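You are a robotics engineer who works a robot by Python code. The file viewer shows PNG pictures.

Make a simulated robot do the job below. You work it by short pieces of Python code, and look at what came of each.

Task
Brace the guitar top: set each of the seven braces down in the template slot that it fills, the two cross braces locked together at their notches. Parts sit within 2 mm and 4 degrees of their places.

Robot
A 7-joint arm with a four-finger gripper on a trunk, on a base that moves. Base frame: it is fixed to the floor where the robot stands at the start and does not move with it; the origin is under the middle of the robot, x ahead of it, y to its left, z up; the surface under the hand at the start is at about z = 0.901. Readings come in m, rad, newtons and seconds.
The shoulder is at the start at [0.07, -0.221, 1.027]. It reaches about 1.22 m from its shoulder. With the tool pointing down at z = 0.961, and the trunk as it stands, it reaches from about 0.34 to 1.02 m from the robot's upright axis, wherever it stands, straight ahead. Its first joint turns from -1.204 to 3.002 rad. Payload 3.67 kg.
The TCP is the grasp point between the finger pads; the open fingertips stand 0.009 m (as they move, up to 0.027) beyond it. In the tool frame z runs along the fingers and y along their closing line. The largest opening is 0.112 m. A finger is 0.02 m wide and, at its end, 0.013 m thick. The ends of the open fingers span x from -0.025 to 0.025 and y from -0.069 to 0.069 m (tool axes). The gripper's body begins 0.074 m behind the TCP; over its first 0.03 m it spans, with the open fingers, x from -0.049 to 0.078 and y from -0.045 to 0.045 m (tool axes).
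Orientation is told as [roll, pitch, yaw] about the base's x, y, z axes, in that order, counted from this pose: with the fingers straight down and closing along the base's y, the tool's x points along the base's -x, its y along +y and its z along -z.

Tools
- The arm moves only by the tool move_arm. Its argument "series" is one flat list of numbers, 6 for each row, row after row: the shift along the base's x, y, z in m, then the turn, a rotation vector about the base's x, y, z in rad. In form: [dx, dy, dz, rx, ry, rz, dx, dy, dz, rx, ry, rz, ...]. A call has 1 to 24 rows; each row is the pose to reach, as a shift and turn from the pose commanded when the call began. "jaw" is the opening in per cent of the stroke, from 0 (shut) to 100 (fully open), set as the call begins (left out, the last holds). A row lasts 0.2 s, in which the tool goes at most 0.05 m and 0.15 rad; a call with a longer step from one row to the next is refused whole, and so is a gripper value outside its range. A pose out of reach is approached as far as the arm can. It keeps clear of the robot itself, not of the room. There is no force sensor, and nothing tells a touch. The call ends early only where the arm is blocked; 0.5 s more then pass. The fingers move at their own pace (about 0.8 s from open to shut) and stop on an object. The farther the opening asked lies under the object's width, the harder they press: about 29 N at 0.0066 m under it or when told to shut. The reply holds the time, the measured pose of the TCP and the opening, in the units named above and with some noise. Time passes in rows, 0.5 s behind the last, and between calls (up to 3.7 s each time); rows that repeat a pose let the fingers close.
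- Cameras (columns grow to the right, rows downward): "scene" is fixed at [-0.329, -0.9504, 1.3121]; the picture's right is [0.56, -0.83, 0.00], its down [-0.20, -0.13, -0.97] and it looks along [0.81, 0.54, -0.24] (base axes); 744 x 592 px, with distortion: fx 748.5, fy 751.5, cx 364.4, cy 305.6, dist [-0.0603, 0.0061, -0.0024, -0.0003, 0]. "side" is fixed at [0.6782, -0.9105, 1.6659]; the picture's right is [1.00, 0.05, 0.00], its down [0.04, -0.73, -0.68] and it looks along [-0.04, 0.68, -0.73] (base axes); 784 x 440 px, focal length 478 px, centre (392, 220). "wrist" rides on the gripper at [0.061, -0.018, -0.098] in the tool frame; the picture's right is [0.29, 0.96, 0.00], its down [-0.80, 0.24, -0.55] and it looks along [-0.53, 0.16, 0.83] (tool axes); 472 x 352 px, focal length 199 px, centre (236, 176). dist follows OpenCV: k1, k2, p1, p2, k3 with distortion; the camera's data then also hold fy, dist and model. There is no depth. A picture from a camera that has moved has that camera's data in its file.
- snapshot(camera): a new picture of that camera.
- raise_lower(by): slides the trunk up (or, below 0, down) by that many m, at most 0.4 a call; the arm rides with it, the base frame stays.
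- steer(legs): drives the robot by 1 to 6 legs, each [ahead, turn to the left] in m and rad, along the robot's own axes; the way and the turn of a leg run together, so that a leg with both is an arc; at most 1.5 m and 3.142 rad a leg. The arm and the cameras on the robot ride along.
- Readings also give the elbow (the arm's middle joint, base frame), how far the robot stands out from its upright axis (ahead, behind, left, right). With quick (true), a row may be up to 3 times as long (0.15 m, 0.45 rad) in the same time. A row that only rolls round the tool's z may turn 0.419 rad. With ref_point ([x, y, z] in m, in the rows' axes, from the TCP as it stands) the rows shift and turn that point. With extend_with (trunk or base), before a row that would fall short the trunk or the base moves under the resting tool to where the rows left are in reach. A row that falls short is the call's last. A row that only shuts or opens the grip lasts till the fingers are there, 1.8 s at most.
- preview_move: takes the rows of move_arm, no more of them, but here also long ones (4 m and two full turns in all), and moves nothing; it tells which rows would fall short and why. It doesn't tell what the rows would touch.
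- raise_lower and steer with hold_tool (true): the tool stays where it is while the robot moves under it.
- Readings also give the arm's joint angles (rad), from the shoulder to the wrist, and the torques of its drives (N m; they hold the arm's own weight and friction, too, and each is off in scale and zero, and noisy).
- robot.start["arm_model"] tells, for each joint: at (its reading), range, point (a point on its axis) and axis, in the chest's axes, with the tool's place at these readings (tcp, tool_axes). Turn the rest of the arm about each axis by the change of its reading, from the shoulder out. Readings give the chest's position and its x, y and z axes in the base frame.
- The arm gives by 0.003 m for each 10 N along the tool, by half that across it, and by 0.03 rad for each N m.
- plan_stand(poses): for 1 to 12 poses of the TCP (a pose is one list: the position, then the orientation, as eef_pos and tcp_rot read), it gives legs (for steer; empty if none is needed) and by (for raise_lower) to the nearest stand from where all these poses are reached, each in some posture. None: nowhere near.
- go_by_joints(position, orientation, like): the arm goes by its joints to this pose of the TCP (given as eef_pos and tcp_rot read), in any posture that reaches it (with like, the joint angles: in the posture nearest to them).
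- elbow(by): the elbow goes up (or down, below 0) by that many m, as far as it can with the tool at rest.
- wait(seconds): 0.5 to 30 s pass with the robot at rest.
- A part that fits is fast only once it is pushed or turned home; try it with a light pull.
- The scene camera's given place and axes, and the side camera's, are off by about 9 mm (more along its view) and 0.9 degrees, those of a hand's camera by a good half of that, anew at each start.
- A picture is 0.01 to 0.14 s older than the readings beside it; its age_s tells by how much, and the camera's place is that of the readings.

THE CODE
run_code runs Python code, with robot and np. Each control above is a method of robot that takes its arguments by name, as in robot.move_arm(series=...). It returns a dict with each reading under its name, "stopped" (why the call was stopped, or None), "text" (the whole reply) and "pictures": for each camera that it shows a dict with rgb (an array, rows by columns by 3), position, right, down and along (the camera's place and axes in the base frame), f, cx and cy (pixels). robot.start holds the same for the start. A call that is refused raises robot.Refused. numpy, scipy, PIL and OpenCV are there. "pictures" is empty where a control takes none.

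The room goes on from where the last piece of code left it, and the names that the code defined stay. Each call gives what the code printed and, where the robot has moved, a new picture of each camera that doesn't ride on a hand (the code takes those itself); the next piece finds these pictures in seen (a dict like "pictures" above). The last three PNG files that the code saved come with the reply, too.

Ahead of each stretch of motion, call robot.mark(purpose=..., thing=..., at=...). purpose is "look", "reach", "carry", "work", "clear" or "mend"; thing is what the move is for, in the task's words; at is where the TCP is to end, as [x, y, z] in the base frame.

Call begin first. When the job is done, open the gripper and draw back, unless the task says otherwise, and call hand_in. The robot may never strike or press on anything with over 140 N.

Request:
begin()

```text
The code runs in /workdir/runs/start0.
time_s: 0.0
eef_pos: [0.6315, -0.2647, 1.15]
tcp_rot: [0.0, 0.0, 0.0]
opening: 0.1118
joint angles: [2.96, -0.213, -0.269, 1.854, 0.272, -1.178, -0.339]
joint torques: [26.26, 5.57, -4.95, -14.8, -0.44, 0.28, 0.22]
elbow: [0.1968, -0.1209, 1.5215]
trunk travel left (down, up): [-0.475, 0.365]
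robot x, y, heading: [-0.0008, -0.0015, 0.003]
stands out: [0.691, 0.28, 0.3, 0.342]
chest position: [0.0001, -0.0003, 1.026]
chest axes: [[1.0, 0.0, -0.0001], [0.0, 1.0, 0.0002], [0.0001, -0.0002, 1.0]]
at 0 s; pictures: scene, side
```

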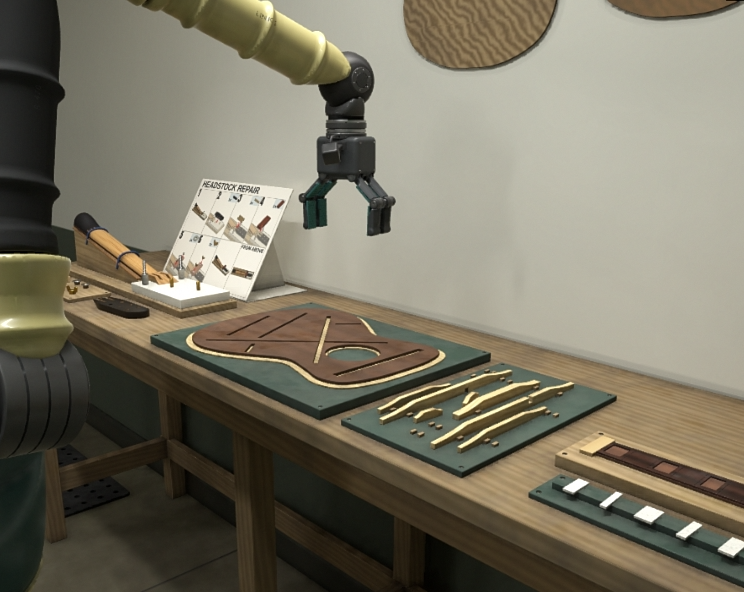

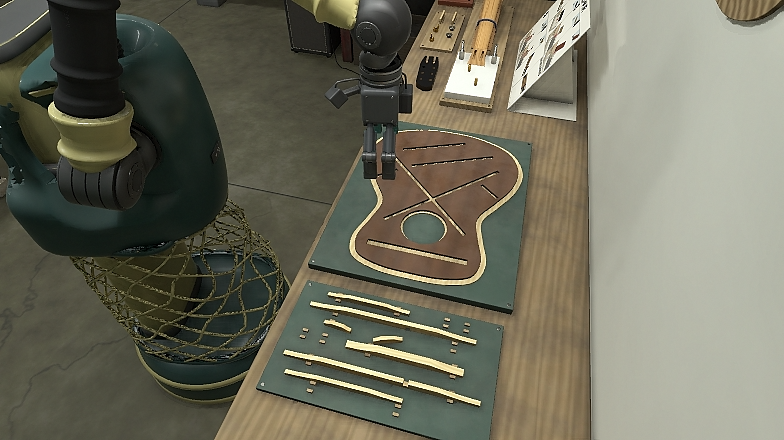

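```python
from PIL import Image
import cv2
print(robot.start.keys())
for k,v in robot.start.items():
    if k not in('pictures',): print(k, v)
P=robot.start['pictures']
for c in P:
    print(c,{k:(v if k!='rgb' else v.shape) for k,v in P[c].items()})
def crop(rgb,box,s,name):
    x0,y0,x1,y1=box
    im=cv2.resize(rgb[y0:y1,x0:x1],None,fx=s,fy=s,interpolation=cv2.INTER_CUBIC)
    Image.fromarray(im).save(name)
crop(P['side']['rgb'],(250,270,520,440),5,'a.png')
crop(P['side']['rgb'],(300,110,550,320),5,'b.png')
r=robot.snapshot(camera='wrist')
print(r['text'])
w=r['pictures']['wrist']
print({k:(v if k!='rgb' else v.shape) for k,v in w.items()})
crop(w['rgb'],(0,0,472,352),3,'c.png')
```

```text
dict_keys(['stopped', 'text', 'time_s', 'eef_pos', 'tcp_rot', 'opening', 'joint angles', 'joint torques', 'elbow', 'trunk travel left (down, up)', 'robot x, y, heading', 'stands out', 'chest position', 'chest axes', 'pictures', 'arm_model'])
stopped None
text time_s: 0.0
eef_pos: [0.6315, -0.2647, 1.15]
tcp_rot: [0.0, 0.0, 0.0]
opening: 0.1118
joint angles: [2.96, -0.213, -0.269, 1.854, 0.272, -1.178, -0.339]
joint torques: [26.26, 5.57, -4.95, -14.8, -0.44, 0.28, 0.22]
elbow: [0.1968, -0.1209, 1.5215]
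trunk travel left (down, up): [-0.475, 0.365]
robot x, y, heading: [-0.0008, -0.0015, 0.003]
stands out: [0.691, 0.28, 0.3, 0.342]
chest position: [0.0001, -0.0003, 1.026]
chest axes: [[1.0, 0.0, -0.0001], [0.0, 1.0, 0.0002], [0.0001, -0.0002, 1.0]]
time_s 0.0
eef_pos [0.6315, -0.2647, 1.15]
tcp_rot [0.0, 0.0, 0.0]
opening 0.1118
joint angles [2.96, -0.213, -0.269, 1.854, 0.272, -1.178, -0.339]
joint torques [26.26, 5.57, -4.95, -14.8, -0.44, 0.28, 0.22]
elbow [0.1968, -0.1209, 1.5215]
trunk travel left (down, up) [-0.475, 0.365]
robot x, y, heading [-0.0008, -0.0015, 0.003]
stands out [0.691, 0.28, 0.3, 0.342]
chest position [0.0001, -0.0003, 1.026]
chest axes [[1.0, 0.0, -0.0001], [0.0, 1.0, 0.0002], [0.0001, -0.0002, 1.0]]
arm_model {'at': [2.96008, -0.21328, -0.26843, 1.85267, 0.27227, -1.1788, -0.33947], 'range': [[-1.15192, 2.96706], [-0.40143, 2.56563], [-2.56563, 2.56563], [0.03491, 2.51327], [-2.86234, 2.86234], [-2.00713, 2.00713], [-3.00197, 3.00197]], 'point': [[0.0699, -0.1359, 0.0001], [0.0699, -0.2212, 0.0001], [0.0974, -0.1882, 0.1501], [0.1966, -0.1205, 0.4957], [0.3464, -0.163, 0.4696], [0.6309, -0.2635, 0.3451], [0.6309, -0.2636, 0.2901]], 'axis': [[0.0, -1.0, 0.0002], [0.9836, 0.0, -0.1805], [0.1764, 0.2119, 0.9612], [0.2241, 0.9423, -0.2488], [0.8716, -0.308, -0.3815], [-0.3331, -0.9429, 0.0002], [0.0005, -0.0004, -1.0]], 'slides': [False, False, False, False, False, False, False], 'tcp': [0.631, -0.2636, 0.1236], 'tool_axes': [[-1.0, 0.0002, -0.0005], [0.0002, 1.0, -0.0004], [0.0005, -0.0004, -1.0]]}
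scene {'position': array([-0.329 , -0.9504,  1.3121]), 'right': array([ 0.5598, -0.8286,  0.    ]), 'down': array([-0.1964, -0.1327, -0.9715]), 'along': array([ 0.805 ,  0.5439, -0.237 ]), 'f': 748.5, 'cx': 364.4, 'cy': 305.6, 'fy': 751.5, 'dist': array([-0.0603,  0.0061, -0.0024, -0.0003,  0.    ]), 'model': 'radial', 'age_s': 0.031, 'rgb': (592, 744, 3)}
wrist {'position': array([ 0.5691, -0.2826,  1.2481]), 'right': array([-2.881e-01,  9.576e-01, -7.000e-04]), 'down': array([0.7959, 0.2399, 0.5558]), 'along': array([ 0.5324,  0.1596, -0.8313]), 'f': 199.2, 'cx': 236.0, 'cy': 176.0, 'age_s': 0.037, 'rgb': (352, 472, 3)}
side {'position': array([ 0.6782, -0.9105,  1.6659]), 'right': array([0.9986, 0.0521, 0.    ]), 'down': array([ 0.0382, -0.7309, -0.6814]), 'along': array([-0.0355,  0.6805, -0.7319]), 'f': 477.8, 'cx': 392.0, 'cy': 220.0, 'age_s': 0.035, 'rgb': (440, 784, 3)}
taken
{'position': array([ 0.5691, -0.2826,  1.2481]), 'right': array([-2.881e-01,  9.576e-01, -7.000e-04]), 'down': array([0.7959, 0.2399, 0.5558]), 'along': array([ 0.5324,  0.1596, -0.8313]), 'f': 199.2, 'cx': 236.0, 'cy': 176.0, 'age_s': 0.037, 'rgb': (352, 472, 3)}
at 0 s; pictures: a.png, b.png, c.png
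```

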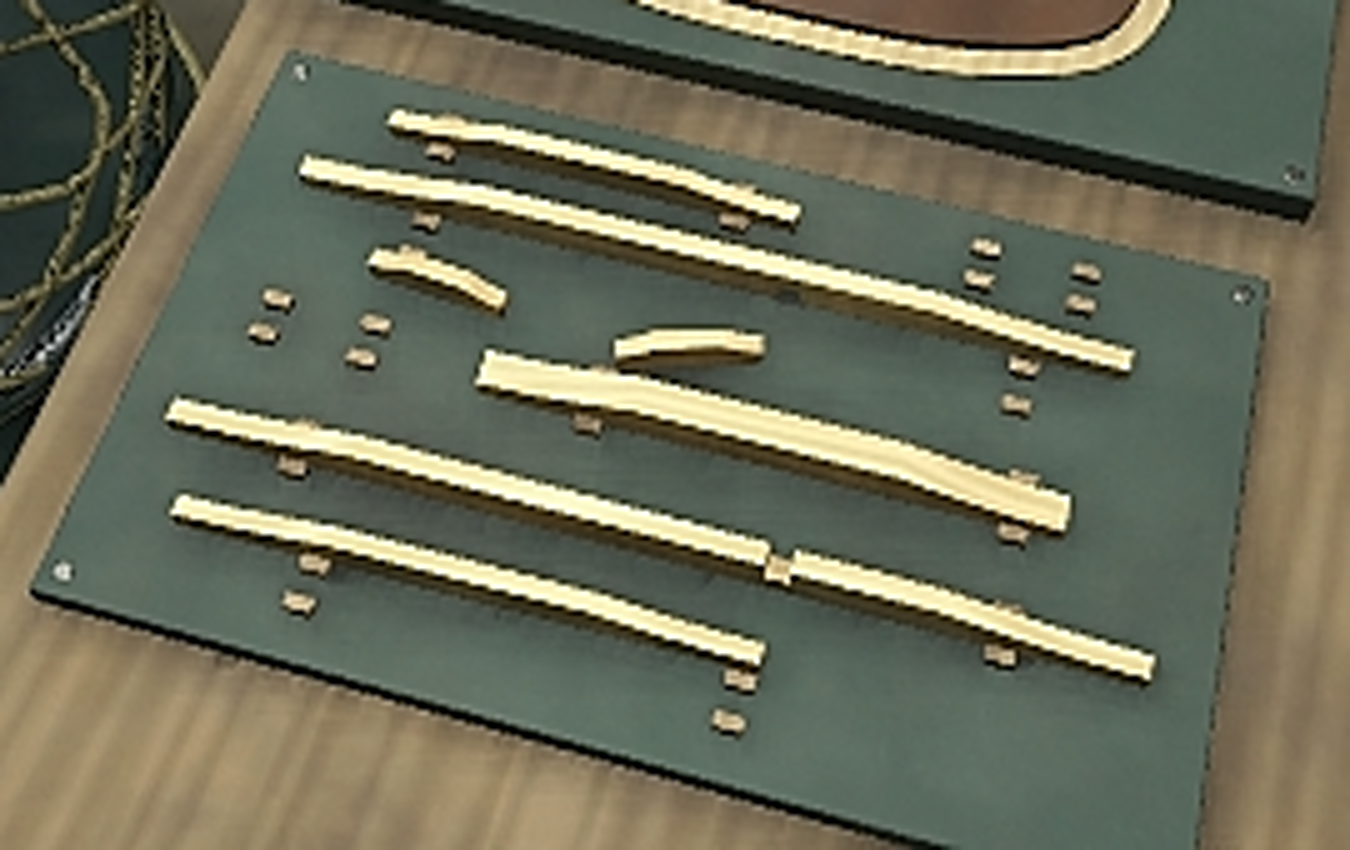

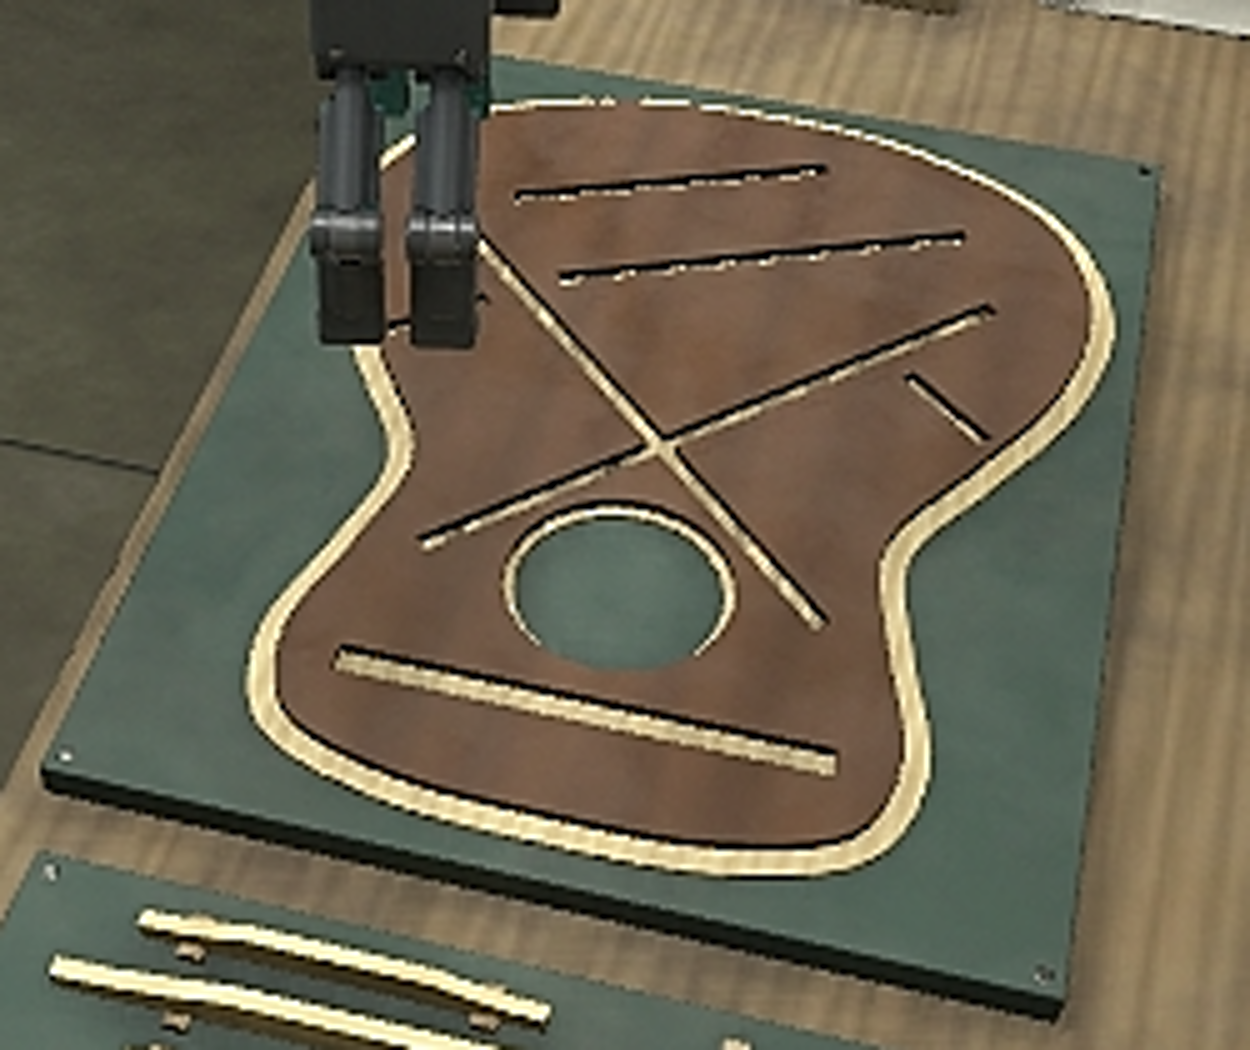

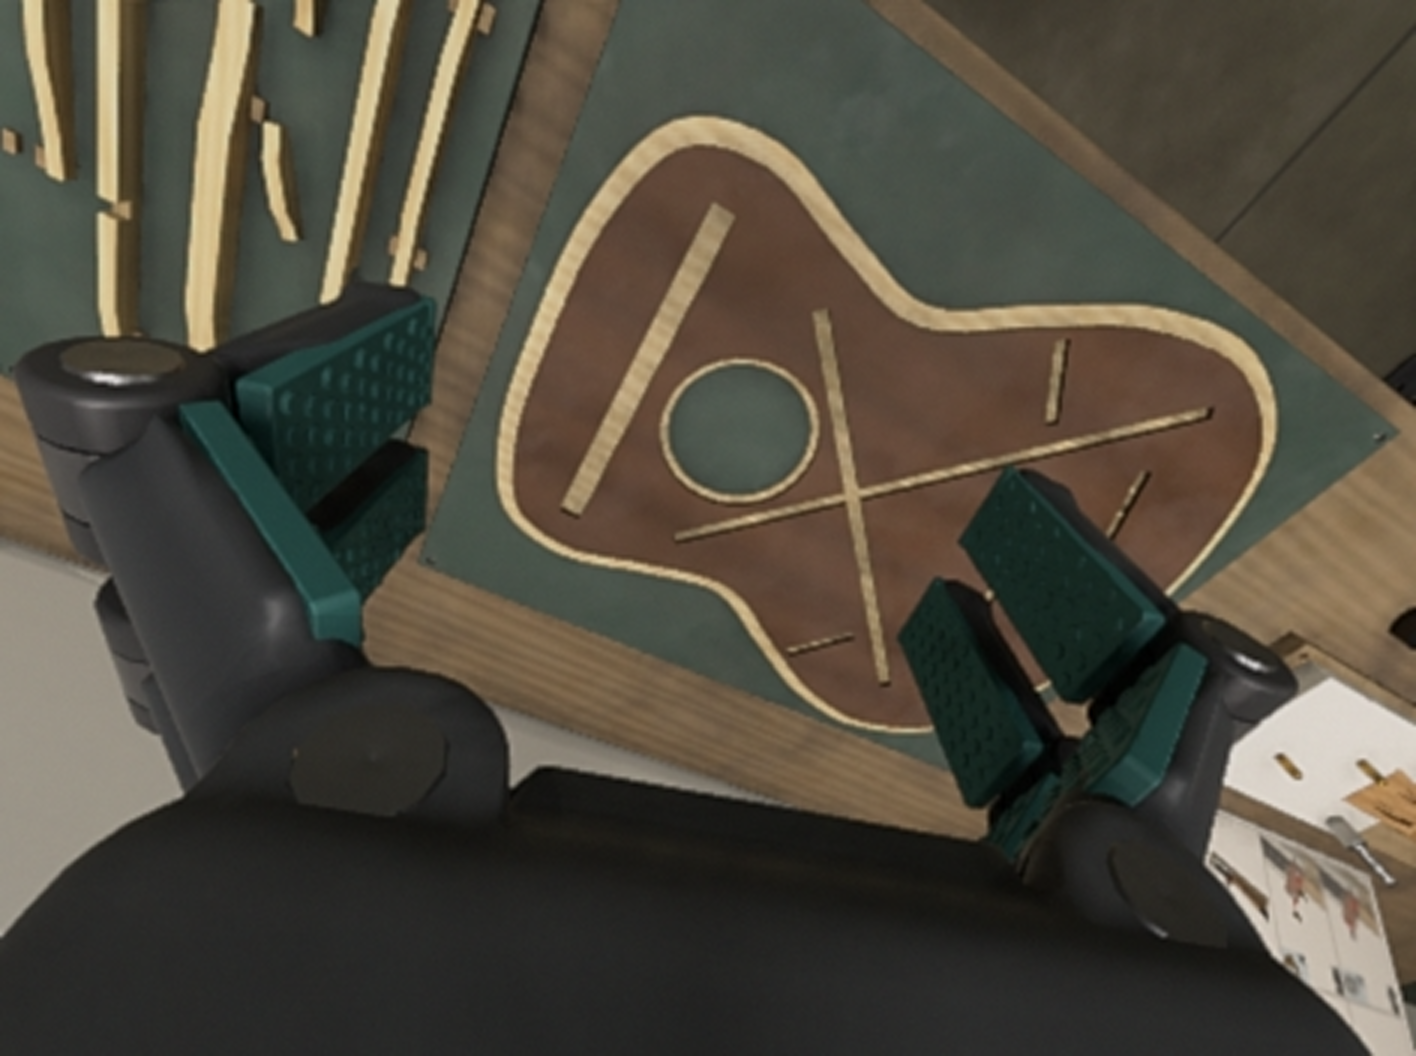

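```python
import pickle, time
from scipy.spatial.transform import Rotation as Rot
def avg(cam,n=8):
    ims=[];ps=[]
    for i in range(n):
        r=robot.snapshot(camera=cam); p=r['pictures'][cam]; ims.append(p['rgb'].astype(np.float32)); ps.append(p)
    d=dict(ps[-1]); d['rgb']=np.clip(np.mean(ims,0)+0.5,0,255).astype(np.uint8); d['f32']=np.mean(ims,0)
    for k in('position','right','down','along'): d[k]=np.mean([p[k] for p in ps],0)
    d['spread']=np.std([p['position'] for p in ps],0)
    d['sd']=float(np.std(ims,0).mean())
    return d
t0=time.time()
S0={c:avg(c) for c in('scene','side','wrist')}
print(time.time()-t0,[ (S0[c]['sd'],S0[c]['spread']) for c in S0])
def Rm(c):
    M=np.array([c['right'],c['down'],c['along']],float)
    u,s,vt=np.linalg.svd(M); return u@vt
def proj(c,X):
    X=np.asarray(X,float); q=(X-c['position'])@Rm(c).T
    x=q[...,0]/q[...,2]; y=q[...,1]/q[...,2]
    if 'dist' in c:
        k1,k2,p1,p2,k3=c['dist']; r2=x*x+y*y; f=1+k1*r2+k2*r2**2+k3*r2**3
        x,y=x*f+2*p1*x*y+p2*(r2+2*x*x), y*f+p1*(r2+2*y*y)+2*p2*x*y
    return np.stack([c['f']*x+c['cx'],c.get('fy',c['f'])*y+c['cy']],-1)
def ray(c,uv):
    uv=np.asarray(uv,float); x=(uv[...,0]-c['cx'])/c['f']; y=(uv[...,1]-c['cy'])/c.get('fy',c['f'])
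    if 'dist' in c:
        k1,k2,p1,p2,k3=c['dist']; x0,y0=x.copy(),y.copy()
        for i in range(10):
            r2=x*x+y*y; f=1+k1*r2+k2*r2**2+k3*r2**3
            x,y=(x0-2*p1*x*y-p2*(r2+2*x*x))/f,(y0-p1*(r2+2*y*y)-2*p2*x*y)/f
    return np.stack([x,y,np.ones_like(x)],-1)@Rm(c)
def onz(c,uv,z):
    d=ray(c,uv); t=(z-c['position'][2])/d[...,2]; return c['position']+d*t[...,None]
def ortho(c,z,xr,yr,res=0.0005):
    xs=np.arange(xr[0],xr[1],res); ys=np.arange(yr[1],yr[0],-res)
    X,Y=np.meshgrid(xs,ys); uv=proj(c,np.stack([X,Y,np.full_like(X,z)],-1)).astype(np.float32)
    return cv2.remap(c['rgb'],uv[...,0],uv[...,1],cv2.INTER_CUBIC)
crop(S0['scene']['rgb'],(330,345,630,485),5,'a.png')
crop(S0['scene']['rgb'],(140,290,500,425),4,'b.png')
o=[ortho(S0[c],0.905,(0.38,0.98),(-0.72,0.15),0.001) for c in('side','wrist','scene')]
Image.fromarray(np.hstack(o)).save('c.png')
```

```text
13.494870662689209 [(0.7187443971633911, array([0., 0., 0.])), (0.6891946196556091, array([1.11022302e-16, 0.00000000e+00, 2.22044605e-16])), (3.768451452255249, array([0., 0., 0.]))]
at 0 s; pictures: a.png, b.png, c.png
```

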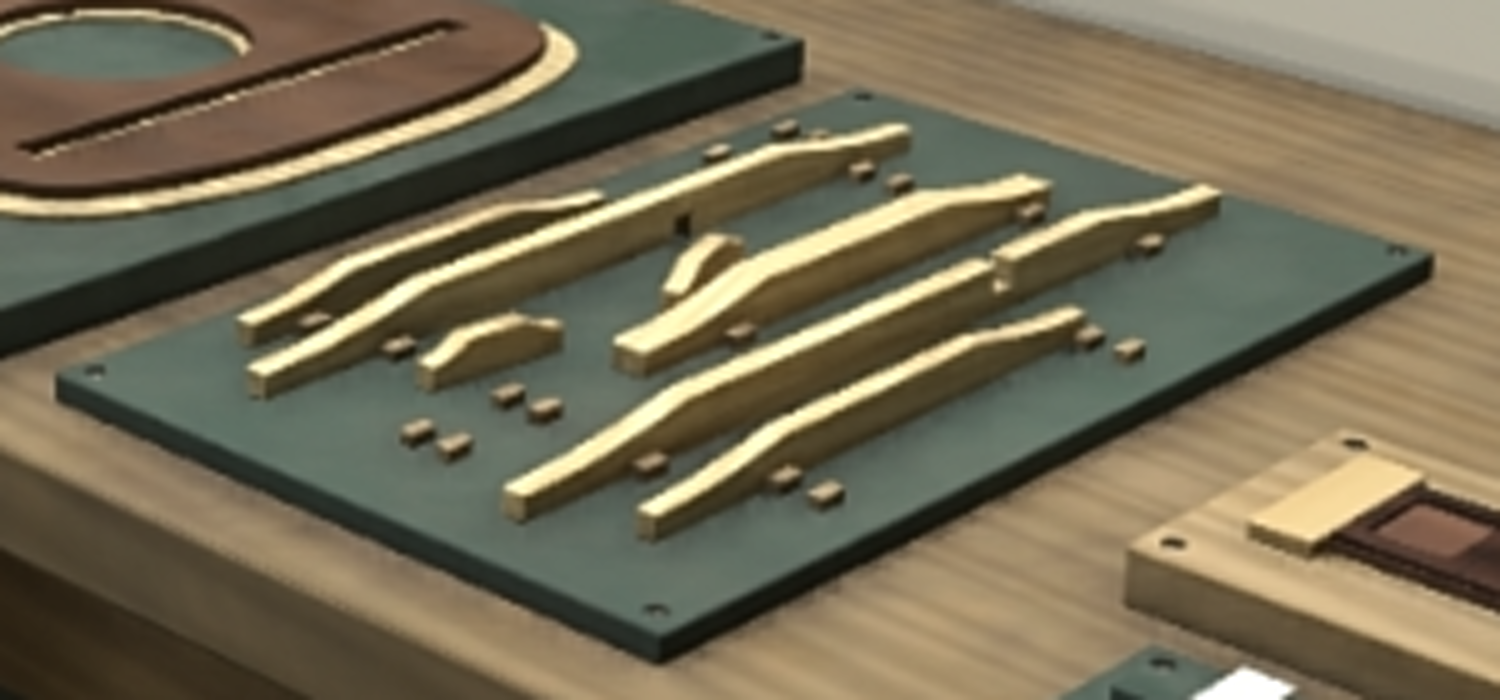

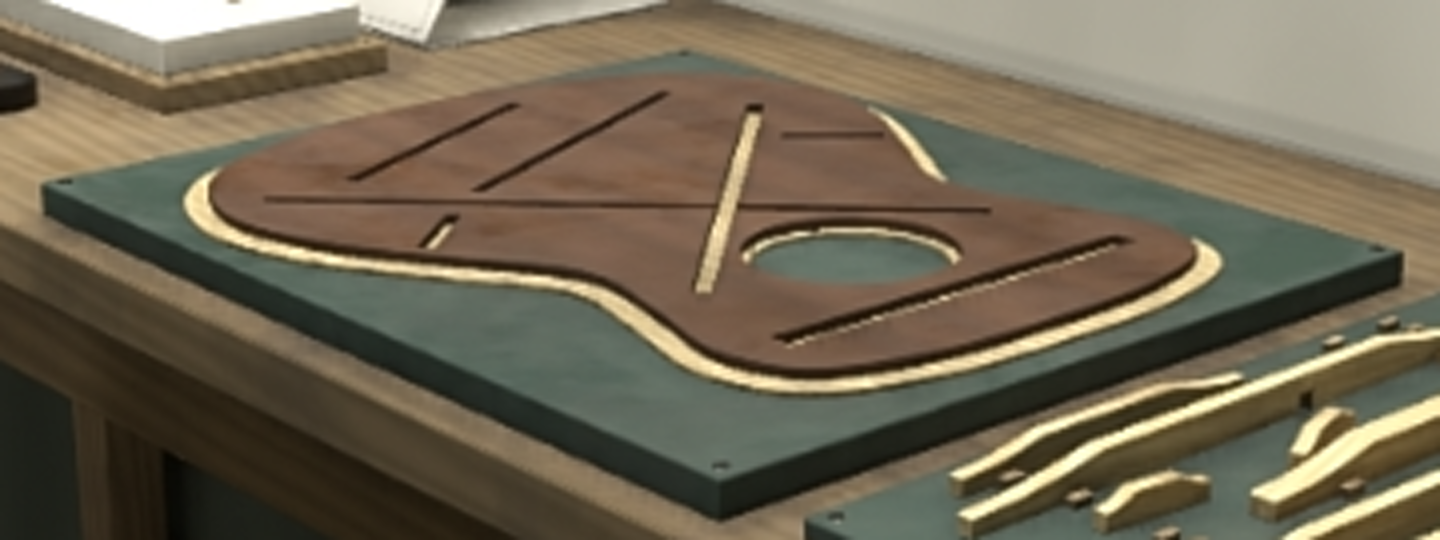

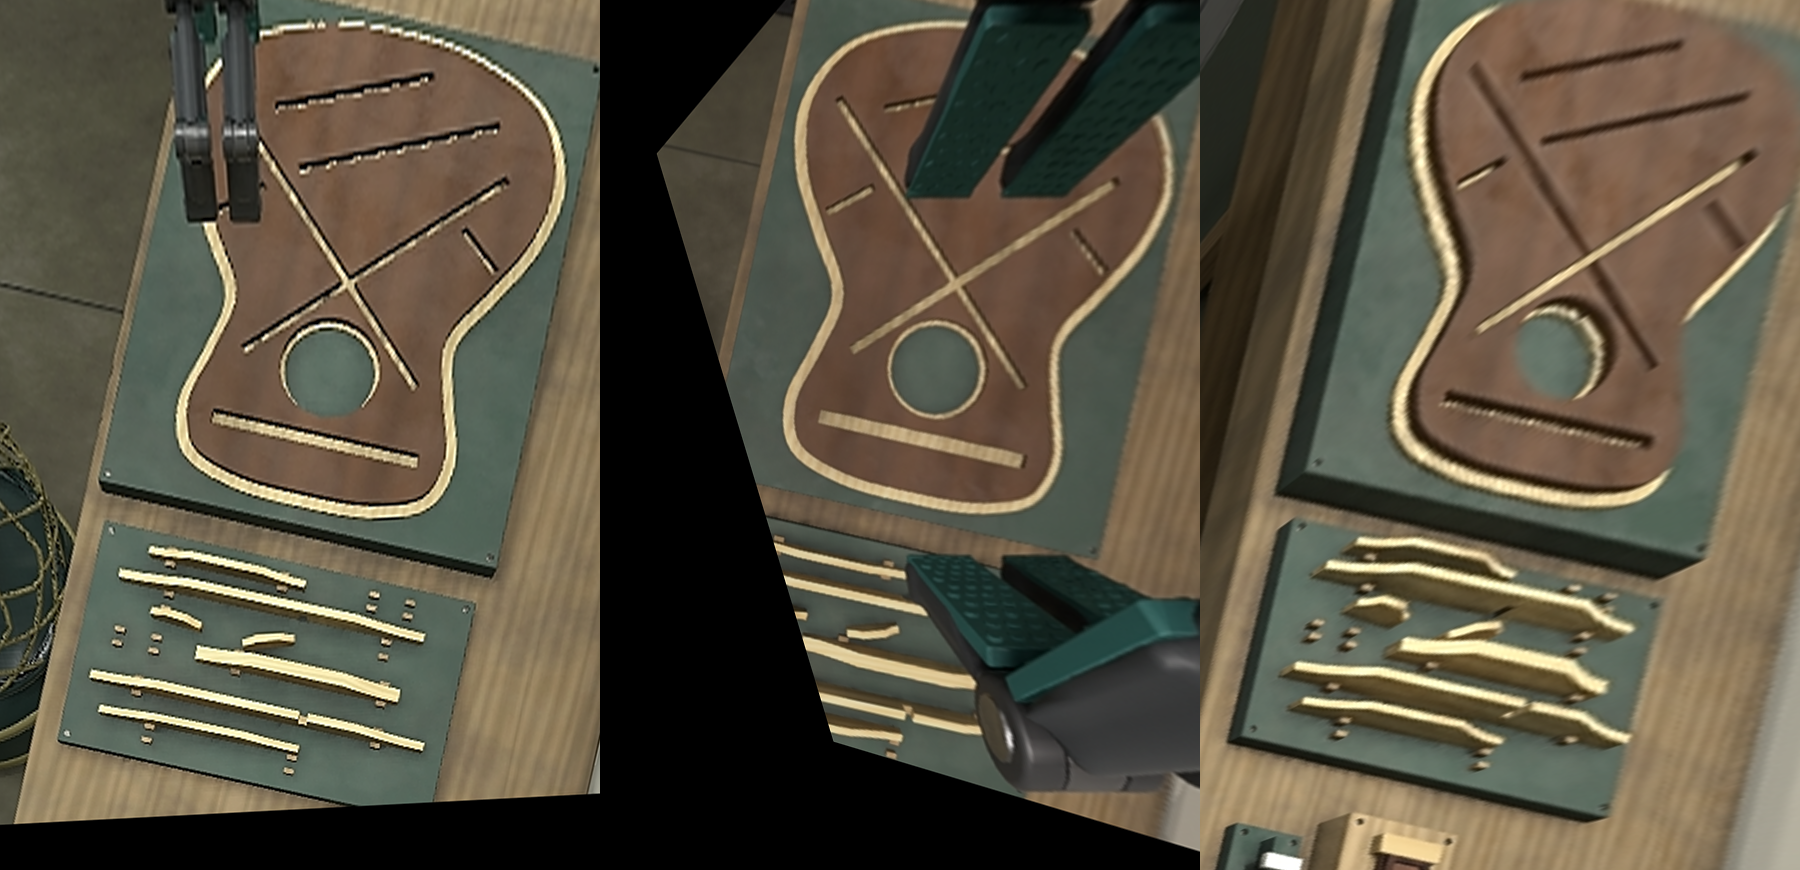

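```python
def grid(rgb,box,s,step=10,pts=None,lines=None,gain=1.0,gamma=1.0):
    x0,y0,x1,y1=box
    src=rgb[y0:y1,x0:x1].astype(np.float32)
    src=np.clip(255*(np.clip(src*gain,0,255)/255)**gamma,0,255).astype(np.uint8)
    im=cv2.resize(src,None,fx=s,fy=s,interpolation=cv2.INTER_CUBIC).copy()
    if step:
        for x in range((x0//step+1)*step,x1,step):
            cv2.line(im,((x-x0)*s,0),((x-x0)*s,8),(255,255,0),1); cv2.putText(im,str(x),((x-x0)*s-12,20),0,0.4,(255,255,0),1)
        for y in range((y0//step+1)*step,y1,step):
            cv2.line(im,(0,(y-y0)*s),(8,(y-y0)*s),(255,255,0),1); cv2.putText(im,str(y),(10,(y-y0)*s+4),0,0.4,(255,255,0),1)
    f=lambda p:(int(round(((p[0]-x0)*s-0.5)*16)),int(round(((p[1]-y0)*s-0.5)*16)))
    if pts is not None:
        for p in pts:
            if np.all(np.abs(p)<5000): cv2.circle(im,f(p),32,(255,0,0),-1,cv2.LINE_AA,4)
    if lines is not None:
        for l in lines:
            if np.all(np.abs(l[0])<5000) and np.all(np.abs(l[1])<5000): cv2.line(im,f(l[0]),f(l[1]),l[2] if len(l)>2 else (255,0,255),1,cv2.LINE_AA,4)
    return im
def save(im,n): Image.fromarray(im).save(n)
R0=np.diag([-1.,1,-1])
tcp0=np.array(robot.start['eef_pos'])
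tips=np.array([[x,y,0.009] for x in(-.025,-.005,.005,.025) for y in(-.069,-.0559,.0559,.069)])
tw=tcp0+tips@R0.T
a=grid(S0['side']['rgb'],(320,60,430,190),8,pts=proj(S0['side'],tw),gamma=0.7)
b=grid(S0['scene']['rgb'],(290,115,410,245),8,pts=proj(S0['scene'],tw),gamma=0.7)
save(np.hstack([a,b]),'a.png')
save(grid(S0['wrist']['rgb'],(0,0,472,352),4,step=20,pts=proj(S0['wrist'],tw),gamma=0.8),'b.png')
```

```text
at 0 s; pictures: a.png, b.png
```

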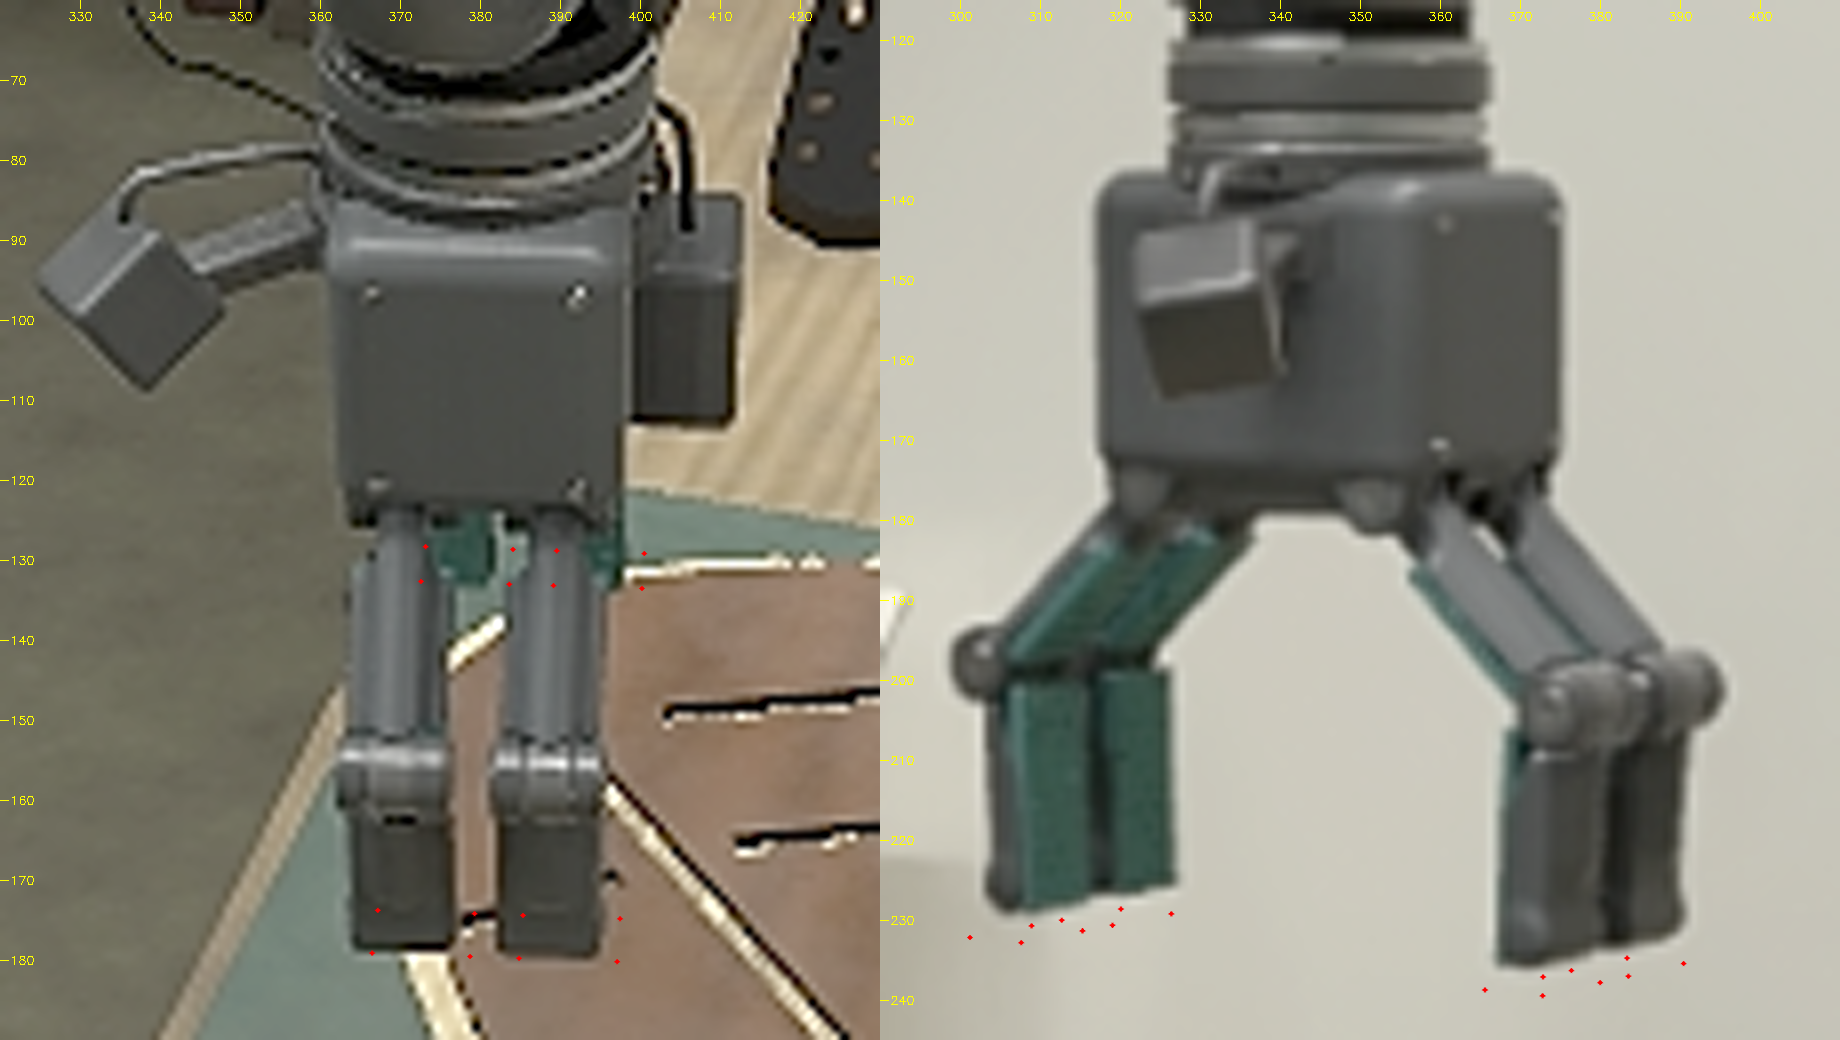

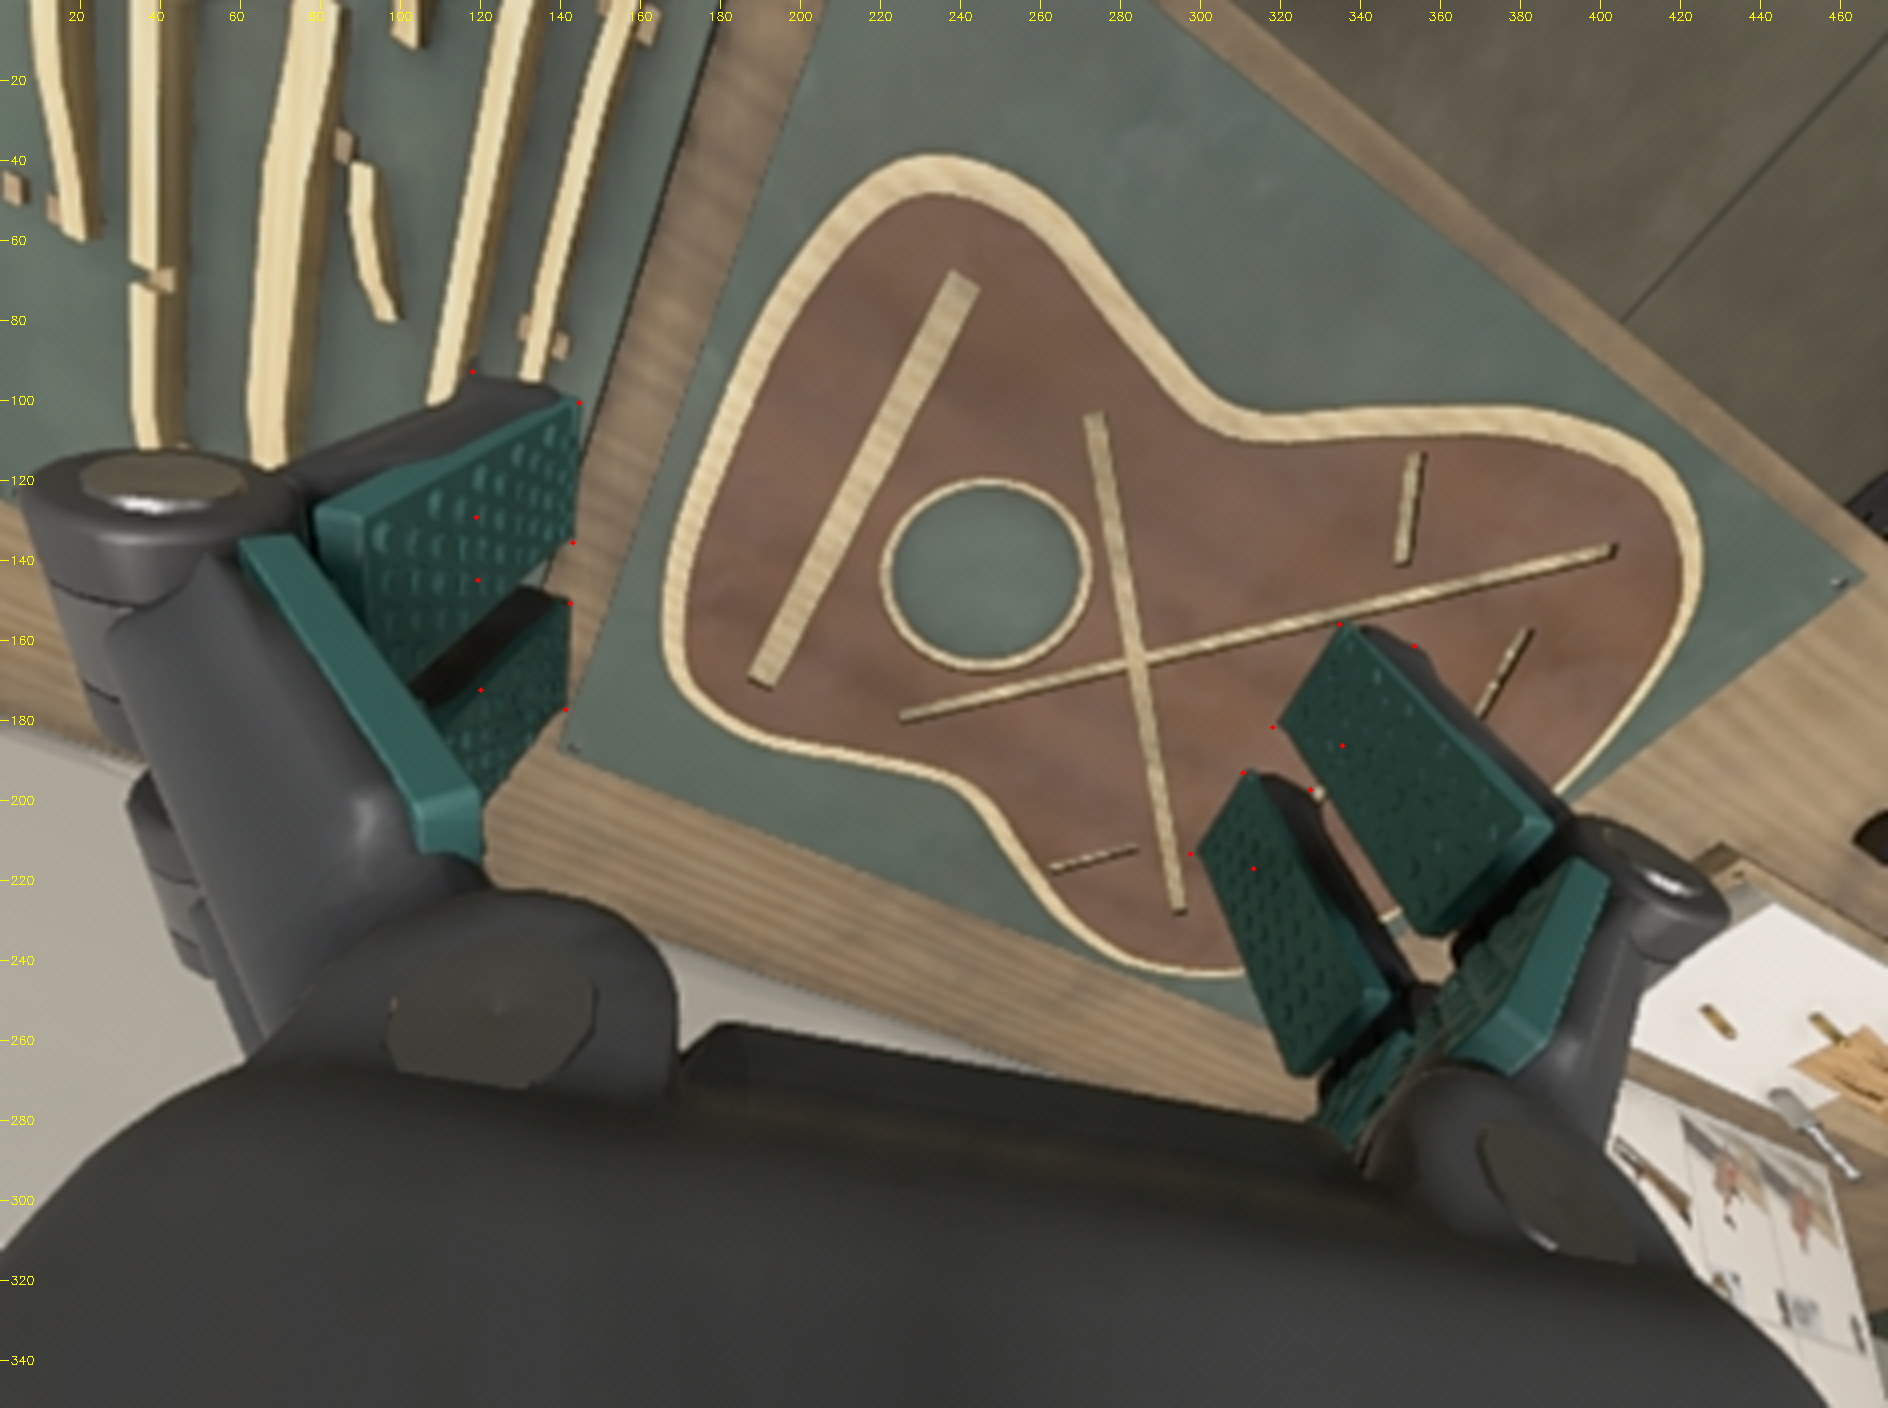

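```python
from scipy.optimize import least_squares
def adj(c,d):
    c=dict(c); M=Rm(c); M=M@Rot.from_rotvec(d[3:6]).as_matrix().T
    c['position']=c['position']+d[:3]; c['right'],c['down'],c['along']=M; return c
sb=lambda x,y:(300+x/5,110+y/5); st=lambda x,y:(250+x/5,270+y/5)
ct=lambda x,y:(330+x/5,345+y/5); cb=lambda x,y:(140+x/4,290+y/4); w4=lambda x,y:(x/4,y/4)
OB={ # name:(level,{cam:uv})
'Bmm':('B',{'side':sb(66,756),'scene':cb(721,465)}),
'Bpm':('B',{'side':sb(1044,974),'scene':cb(1378,248),'wrist':w4(574,748)}),
'Bpp':('B',{'side':sb(1145,171),'scene':cb(684,53)}),
'Bmp':('B',{'scene':cb(65,181),'wrist':w4(1839,582)}),
'Cmm':('B',{'side':sb(42,765),'scene':cb(721,482)}),
'Cpm':('B',{'side':sb(1063,997),'scene':cb(1402,253),'wrist':w4(558,751)}),
'Cmp':('B',{'scene':cb(43,186),'wrist':w4(1865,575)}),
'Dpm':('D',{'side':sb(1057,1022),'scene':cb(1402,285)}),
'Dmm':('D',{'side':sb(45,790),'scene':cb(721,520)}),
'Tmp':('Y',{'side':st(301,72),'scene':ct(95,371)}),
'Tpp':('Y',{'side':st(1243,294),'scene':ct(863,96)}),
'Tmm':('Y',{'side':st(63,571),'scene':ct(656,609)}),
'W0':('T',{'side':sb(337,657),'scene':cb(782,341),'wrist':w4(965,280)}),
'W1':('T',{'side':sb(837,761),'scene':cb(1126,238),'wrist':w4(760,685)}),
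'XB0':('T',{'side':sb(421,545),'scene':cb(703,293),'wrist':w4(1093,413)}),
'XB1':('T',{'side':sb(993,308),'scene':cb(755,103),'wrist':w4(1180,914)}),
'XA0':('T',{'scene':cb(265,199),'wrist':w4(1618,549)}),
'XA1':('T',{'side':sb(824,626),'scene':cb(991,211),'wrist':w4(900,718)}),
'L0':('T',{'side':sb(559,277),'scene':cb(478,190)}),
'L1':('T',{'side':sb(965,235),'scene':cb(665,92)}),
'M0':('T',{'side':sb(515,196),'scene':cb(355,180),'wrist':w4(1530,629)}),
'M1':('T',{'side':sb(826,168),'scene':cb(516,103)}),
'F0':('T',{'scene':cb(425,248),'wrist':w4(1417,452)}),
'F1':('T',{'scene':cb(453,214),'wrist':w4(1402,565)}),
'G0':('T',{'side':sb(908,374),'scene':cb(781,135),'wrist':w4(1138,849)}),
'G1':('T',{'side':sb(988,440),'scene':cb(886,133),'wrist':w4(1050,870)}),
}
names=list(OB); lev=['B','D','Y','T']
hs=lambda x,y:(320+x/8,60+y/8); hc=lambda x,y:(290+(x-880)/8,115+y/8)
CT=[('side',(.025,-.067,.009),hs(352,950)),('side',(-.025,-.067,.009),hs(598,958)),
    ('scene',(.025,.0559,.009),hc(1023,911)),('scene',(-.025,.0559,.009),hc(1178,885)),('scene',(.025,-.0559,.009),hc(1498,965)),
    ('wrist',(.025,-.0559,.009),w4(580,400)),('wrist',(.005,-.0559,.009),w4(574,540)),('wrist',(-.005,-.0559,.009),w4(570,601)),('wrist',(-.025,-.0559,.009),w4(568,708)),
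    ('wrist',(.025,.0559,.009),w4(1344,621)),('wrist',(.005,.0559,.009),w4(1278,724)),('wrist',(-.005,.0559,.009),w4(1247,769)),('wrist',(-.025,.0559,.009),w4(1196,850))]
cams=['side','scene','wrist']
def res(p):
    C={c:adj(S0[c],p[6*i:6*i+6]) for i,c in enumerate(cams)}
    z=dict(zip(lev,p[18:22])); r=[]
    for j,n in enumerate(names):
        X=np.r_[p[22+2*j:24+2*j],z[OB[n][0]]]
        for c,uv in OB[n][1].items(): r+=list((proj(C[c],X)-uv)/0.4)
    for c,X,uv in CT: r+=list((proj(C[c],tcp0+R0@np.array(X))-uv)/0.6)
    for i,c in enumerate(cams):
        k=0.55 if c=='wrist' else 1
        r+=list(p[6*i:6*i+3]/(0.006*k))+list(p[6*i+3:6*i+6]/(0.01*k))
    r.append((z['T']-0.901)/0.003)
    return np.array(r)
p0=np.r_[np.zeros(18),[.893,.875,.883,.901]]
for n in names:
    c=[c for c in('wrist','side') if c in OB[n][1]][0]; p0=np.r_[p0,onz(S0[c],OB[n][1][c],0.9)[:2]]
s=least_squares(res,p0,x_scale=1e-3,loss='soft_l1')
np.set_printoptions(precision=4,suppress=True,linewidth=150)
print(s.x[:18].reshape(3,6),dict(zip(lev,s.x[18:22])),np.sqrt(np.mean(s.fun**2)))
cov=np.linalg.inv(s.jac.T@s.jac); print(np.sqrt(np.diag(cov))[:26])
PT={n:s.x[22+2*j:24+2*j] for j,n in enumerate(names)}
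for n in PT: print(n,PT[n])
for a in('W','XB','XA','L','M','F','G'):
    d=PT[a+'1']-PT[a+'0']; print(a,(PT[a+'1']+PT[a+'0'])/2,np.linalg.norm(d),np.degrees(np.arctan2(d[1],d[0])))
D0={c:s.x[6*i:6*i+6] for i,c in enumerate(cams)}
print(np.round(s.fun,1))
```

```text
[[-0.0045  0.0042 -0.0036  0.0013 -0.0073 -0.0082]
 [-0.0037 -0.0016  0.0034 -0.0086  0.0026  0.0014]
 [ 0.0009 -0.0001 -0.0001  0.0007  0.0017 -0.0031]] {'B': np.float64(0.898525829658573), 'D': np.float64(0.8823351066594165), 'Y': np.float64(0.891235784309575), 'T': np.float64(0.9075053318838701)} 0.5985373899117548
[0.003  0.003  0.0036 0.0026 0.0035 0.0028 0.0048 0.004  0.002  0.0015 0.0015 0.0029 0.0004 0.0004 0.0004 0.0024 0.0031 0.0023 0.0015 0.0015 0.0015
 0.0014 0.0011 0.0011 0.0021 0.0011]
Bmm [ 0.4941 -0.3153]
Bpm [ 0.8775 -0.4013]
Bpp [0.9886 0.0899]
Bmp [0.604  0.1747]
Cmm [ 0.4851 -0.3218]
Cpm [ 0.8829 -0.4107]
Cmp [0.5973 0.183 ]
Dpm [ 0.8834 -0.4115]
Dmm [ 0.4847 -0.3219]
Tmp [ 0.4949 -0.3673]
Tpp [ 0.854  -0.4484]
Tmm [ 0.4488 -0.5725]
W0 [ 0.6001 -0.2655]
W1 [ 0.8034 -0.3103]
XB0 [ 0.6314 -0.2004]
XB1 [ 0.896  -0.0315]
XA0 [0.6191 0.0516]
XA1 [ 0.8028 -0.2378]
L0 [ 0.6887 -0.0204]
L1 [0.8878 0.0231]
M0 [0.6654 0.0408]
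M1 [0.8226 0.0723]
F0 [ 0.6072 -0.0621]
F1 [ 0.6536 -0.0373]
G0 [ 0.852  -0.0802]
G1 [ 0.884  -0.1229]
W [ 0.7018 -0.2879] 0.20824989516613798 -12.436837737280259
XB [ 0.7637 -0.1159] 0.3138690284238724 32.55386978234341
XA [ 0.711  -0.0931] 0.3428175254692899 -57.60248086239435
L [0.7882 0.0014] 0.20373254560739082 12.31683298343174
M [0.744  0.0566] 0.1603104147834762 11.333745396914436
F [ 0.6304 -0.0497] 0.05259322814866707 28.077935958573057
G [ 0.868  -0.1016] 0.05339112133699219 -53.16780590152355
[ 0.2 -0.8  0.3  1.5  0.9  0.4 -0.1  1.4  0.8 -0.8  0.1  0.2 -0.1 -0.   0.2  0.8  0.2  0.2 -0.2  0.7 -0.2 -2.1  0.2 -0.  -0.3 -1.4 -0.5 -0.4  0.3
 -2.1  0.2 -0.3 -0.1  0.1 -0.1 -0.3  0.2  0.5 -0.3 -0.  -0.5 -0.7  0.5 -0.4  0.  -0.3  0.2  0.4  0.2 -0.2  0.1  0.5  0.  -0.3 -0.1 -0.1 -0.3 -0.1
 -0.7  0.   0.1 -0.5 -0.1  0.5  0.1 -0.2 -0.2 -0.9 -0.4 -0.2 -0.1 -0.1  0.7 -0.   0.7 -0.1 -0.6  0.4 -0.4  0.2 -0.3 -0.6 -0.1 -0.2 -0.8  0.3  0.4
  0.4 -0.4  0.5 -0.4 -0.4  0.4 -0.6  0.1  0.3 -3.3  0.6 -0.9  0.3 -0.1 -0.   0.  -0.2 -0.   0.4  0.   0.1  0.6  0.2  0.6 -0.   0.5 -0.1  0.1  0.3
  0.3 -0.6  0.   0.3 -0.1  1.1  0.2  0.4 -0.4  0.3 -0.3  0.4  1.5  0.2  0.4 -0.3 -1.1 -0.5  0.1 -0.4  0.1  0.1  0.7  0.1 -0.4  0.1  0.2 -0.5 -0.3
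 -0.1  0.2  0.3 -0.6  0.7 -0.7  0.7 -0.6  0.1 -0.7 -0.8 -0.6 -0.3  0.6 -0.9  0.3  0.1  0.3 -0.  -0.   0.1  0.3 -0.6  2.2]
at 0 s; pictures: none, as the robot has not moved
```

```python
C0={c:adj(S0[c],D0[c]) for c in cams}
def tri(obs):
    A=np.zeros((3,3));b=np.zeros(3)
    for c,uv in obs:
        d=ray(c,np.array(uv,float)); d/=np.linalg.norm(d); M=np.eye(3)-np.outer(d,d); A+=M; b+=M@c['position']
    X=np.linalg.solve(A,b); return X,[np.round(proj(c,X)-uv,1) for c,uv in obs]
E={'M':[(391,119),(799,211),(244,320),(598,194)],'B':[(303,165),(1133,359),(256,372),(903,127)],
's1':[(371,259),(505,297),(427,363),(556,321)],'s2':[(617,349),(764,343),(671,292),(738,240)],
'W':[(481,368),(1069,511),(628,346),(1038,180)],'A':[(169,409),(1153,664),(514,489),(1211,189)],'L':[(173,506),(764,652),(647,513),(1075,310)]}
BR0={}
for n,e in E.items():
    X0,r0=tri([(C0['side'],st(*e[0])),(C0['scene'],ct(*e[2]))]); X1,r1=tri([(C0['side'],st(*e[1])),(C0['scene'],ct(*e[3]))])
    d=X1-X0; BR0[n]=((X0+X1)/2,np.linalg.norm(d[:2]),np.arctan2(d[1],d[0]))
    print(n,X0,X1,(X0+X1)/2,round(BR0[n][1],4),round(np.degrees(BR0[n][2]),1),r0,r1)
print(tri([(C0['side'],st(768,551)),(C0['scene'],ct(984,260)),(C0['wrist'],w4(142,266))]))
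print(tri([(C0['side'],st(796,558)),(C0['scene'],ct(1003,253)),(C0['wrist'],w4(143,286))]))
# side elevations from the scene camera, rectified onto each brace's near face
def elev(c,ctr,yaw,off,L,z0=0.885,z1=0.92,res=0.00025):
    u=np.array([np.cos(yaw),np.sin(yaw),0]); v=np.array([-u[1],u[0],0])
    s,z=np.meshgrid(np.arange(-L/2,L/2,res),np.arange(z1,z0,-res))
    X=np.r_[ctr[:2],0]+s[...,None]*u+off*v+z[...,None]*np.array([0,0,1.])
    uv=(proj(c,X)-0.5).astype(np.float32); im=cv2.remap(c['rgb'],uv[...,0],uv[...,1],cv2.INTER_CUBIC)
    for zz in np.arange(0.89,z1,0.005): cv2.line(im,(0,int((z1-zz)/res)),(25,int((z1-zz)/res)),(255,0,0),1)
    return im
save(np.vstack([elev(C0['scene'],BR0[n][0],BR0[n][2],-0.007 if n=='W' else -0.0035,0.38) for n in E]),'a.png')
```

```text
M [ 0.5349 -0.3929  0.8992] [ 0.6913 -0.427   0.8993] [ 0.6131 -0.41    0.8993] 0.1601 -12.3 [array([-0. , -0.2]), array([0.2, 0.2])] [array([0. , 0.2]), array([-0.2, -0.1])]
B [ 0.5049 -0.4158  0.8991] [ 0.8104 -0.4817  0.899 ] [ 0.6577 -0.4487  0.8991] 0.3125 -12.2 [array([0. , 0.2]), array([-0.2, -0.1])] [array([0. , 0.2]), array([-0.2, -0.1])]
s1 [ 0.536  -0.4545  0.9   ] [ 0.5865 -0.4684  0.8998] [ 0.5613 -0.4614  0.8999] 0.0523 -15.4 [array([-0. , -0.1]), array([0.1, 0.1])] [array([0. , 0.3]), array([-0.3, -0.2])]
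s2 [ 0.6279 -0.4859  0.899 ] [ 0.68   -0.4822  0.8991] [ 0.6539 -0.484   0.899 ] 0.0522 4.1 [array([-0. , -0.1]), array([0.1, 0.1])] [array([0.1, 0.4]), array([-0.4, -0.3])]
W [ 0.5807 -0.4959  0.8998] [ 0.7844 -0.5403  0.8997] [ 0.6826 -0.5181  0.8997] 0.2085 -12.3 [array([-0. , -0.2]), array([0.2, 0.1])] [array([0.1, 0.4]), array([-0.4, -0.2])]
A [ 0.4746 -0.517   0.9002] [ 0.8084 -0.5908  0.8996] [ 0.6415 -0.5539  0.8999] 0.3418 -12.5 [array([-0. , -0.1]), array([0.1, 0.1])] [array([0. , 0.3]), array([-0.2, -0.1])]
L [ 0.4829 -0.552   0.8994] [ 0.683  -0.5924  0.8992] [ 0.583  -0.5722  0.8993] 0.2042 -11.4 [array([0., 0.]), array([-0., -0.])] [array([0. , 0.1]), array([-0.1, -0.1])]
(array([ 0.6834, -0.5625,  0.9084]), [array([0.1, 0.1]), array([-0.2, -0. ]), array([-0.1, -0.1])])
(array([ 0.692 , -0.5646,  0.908 ]), [array([-0.3,  0.3]), array([-0.5,  0.2]), array([-0.4,  0.6])])
at 0 s; pictures: a.png
```

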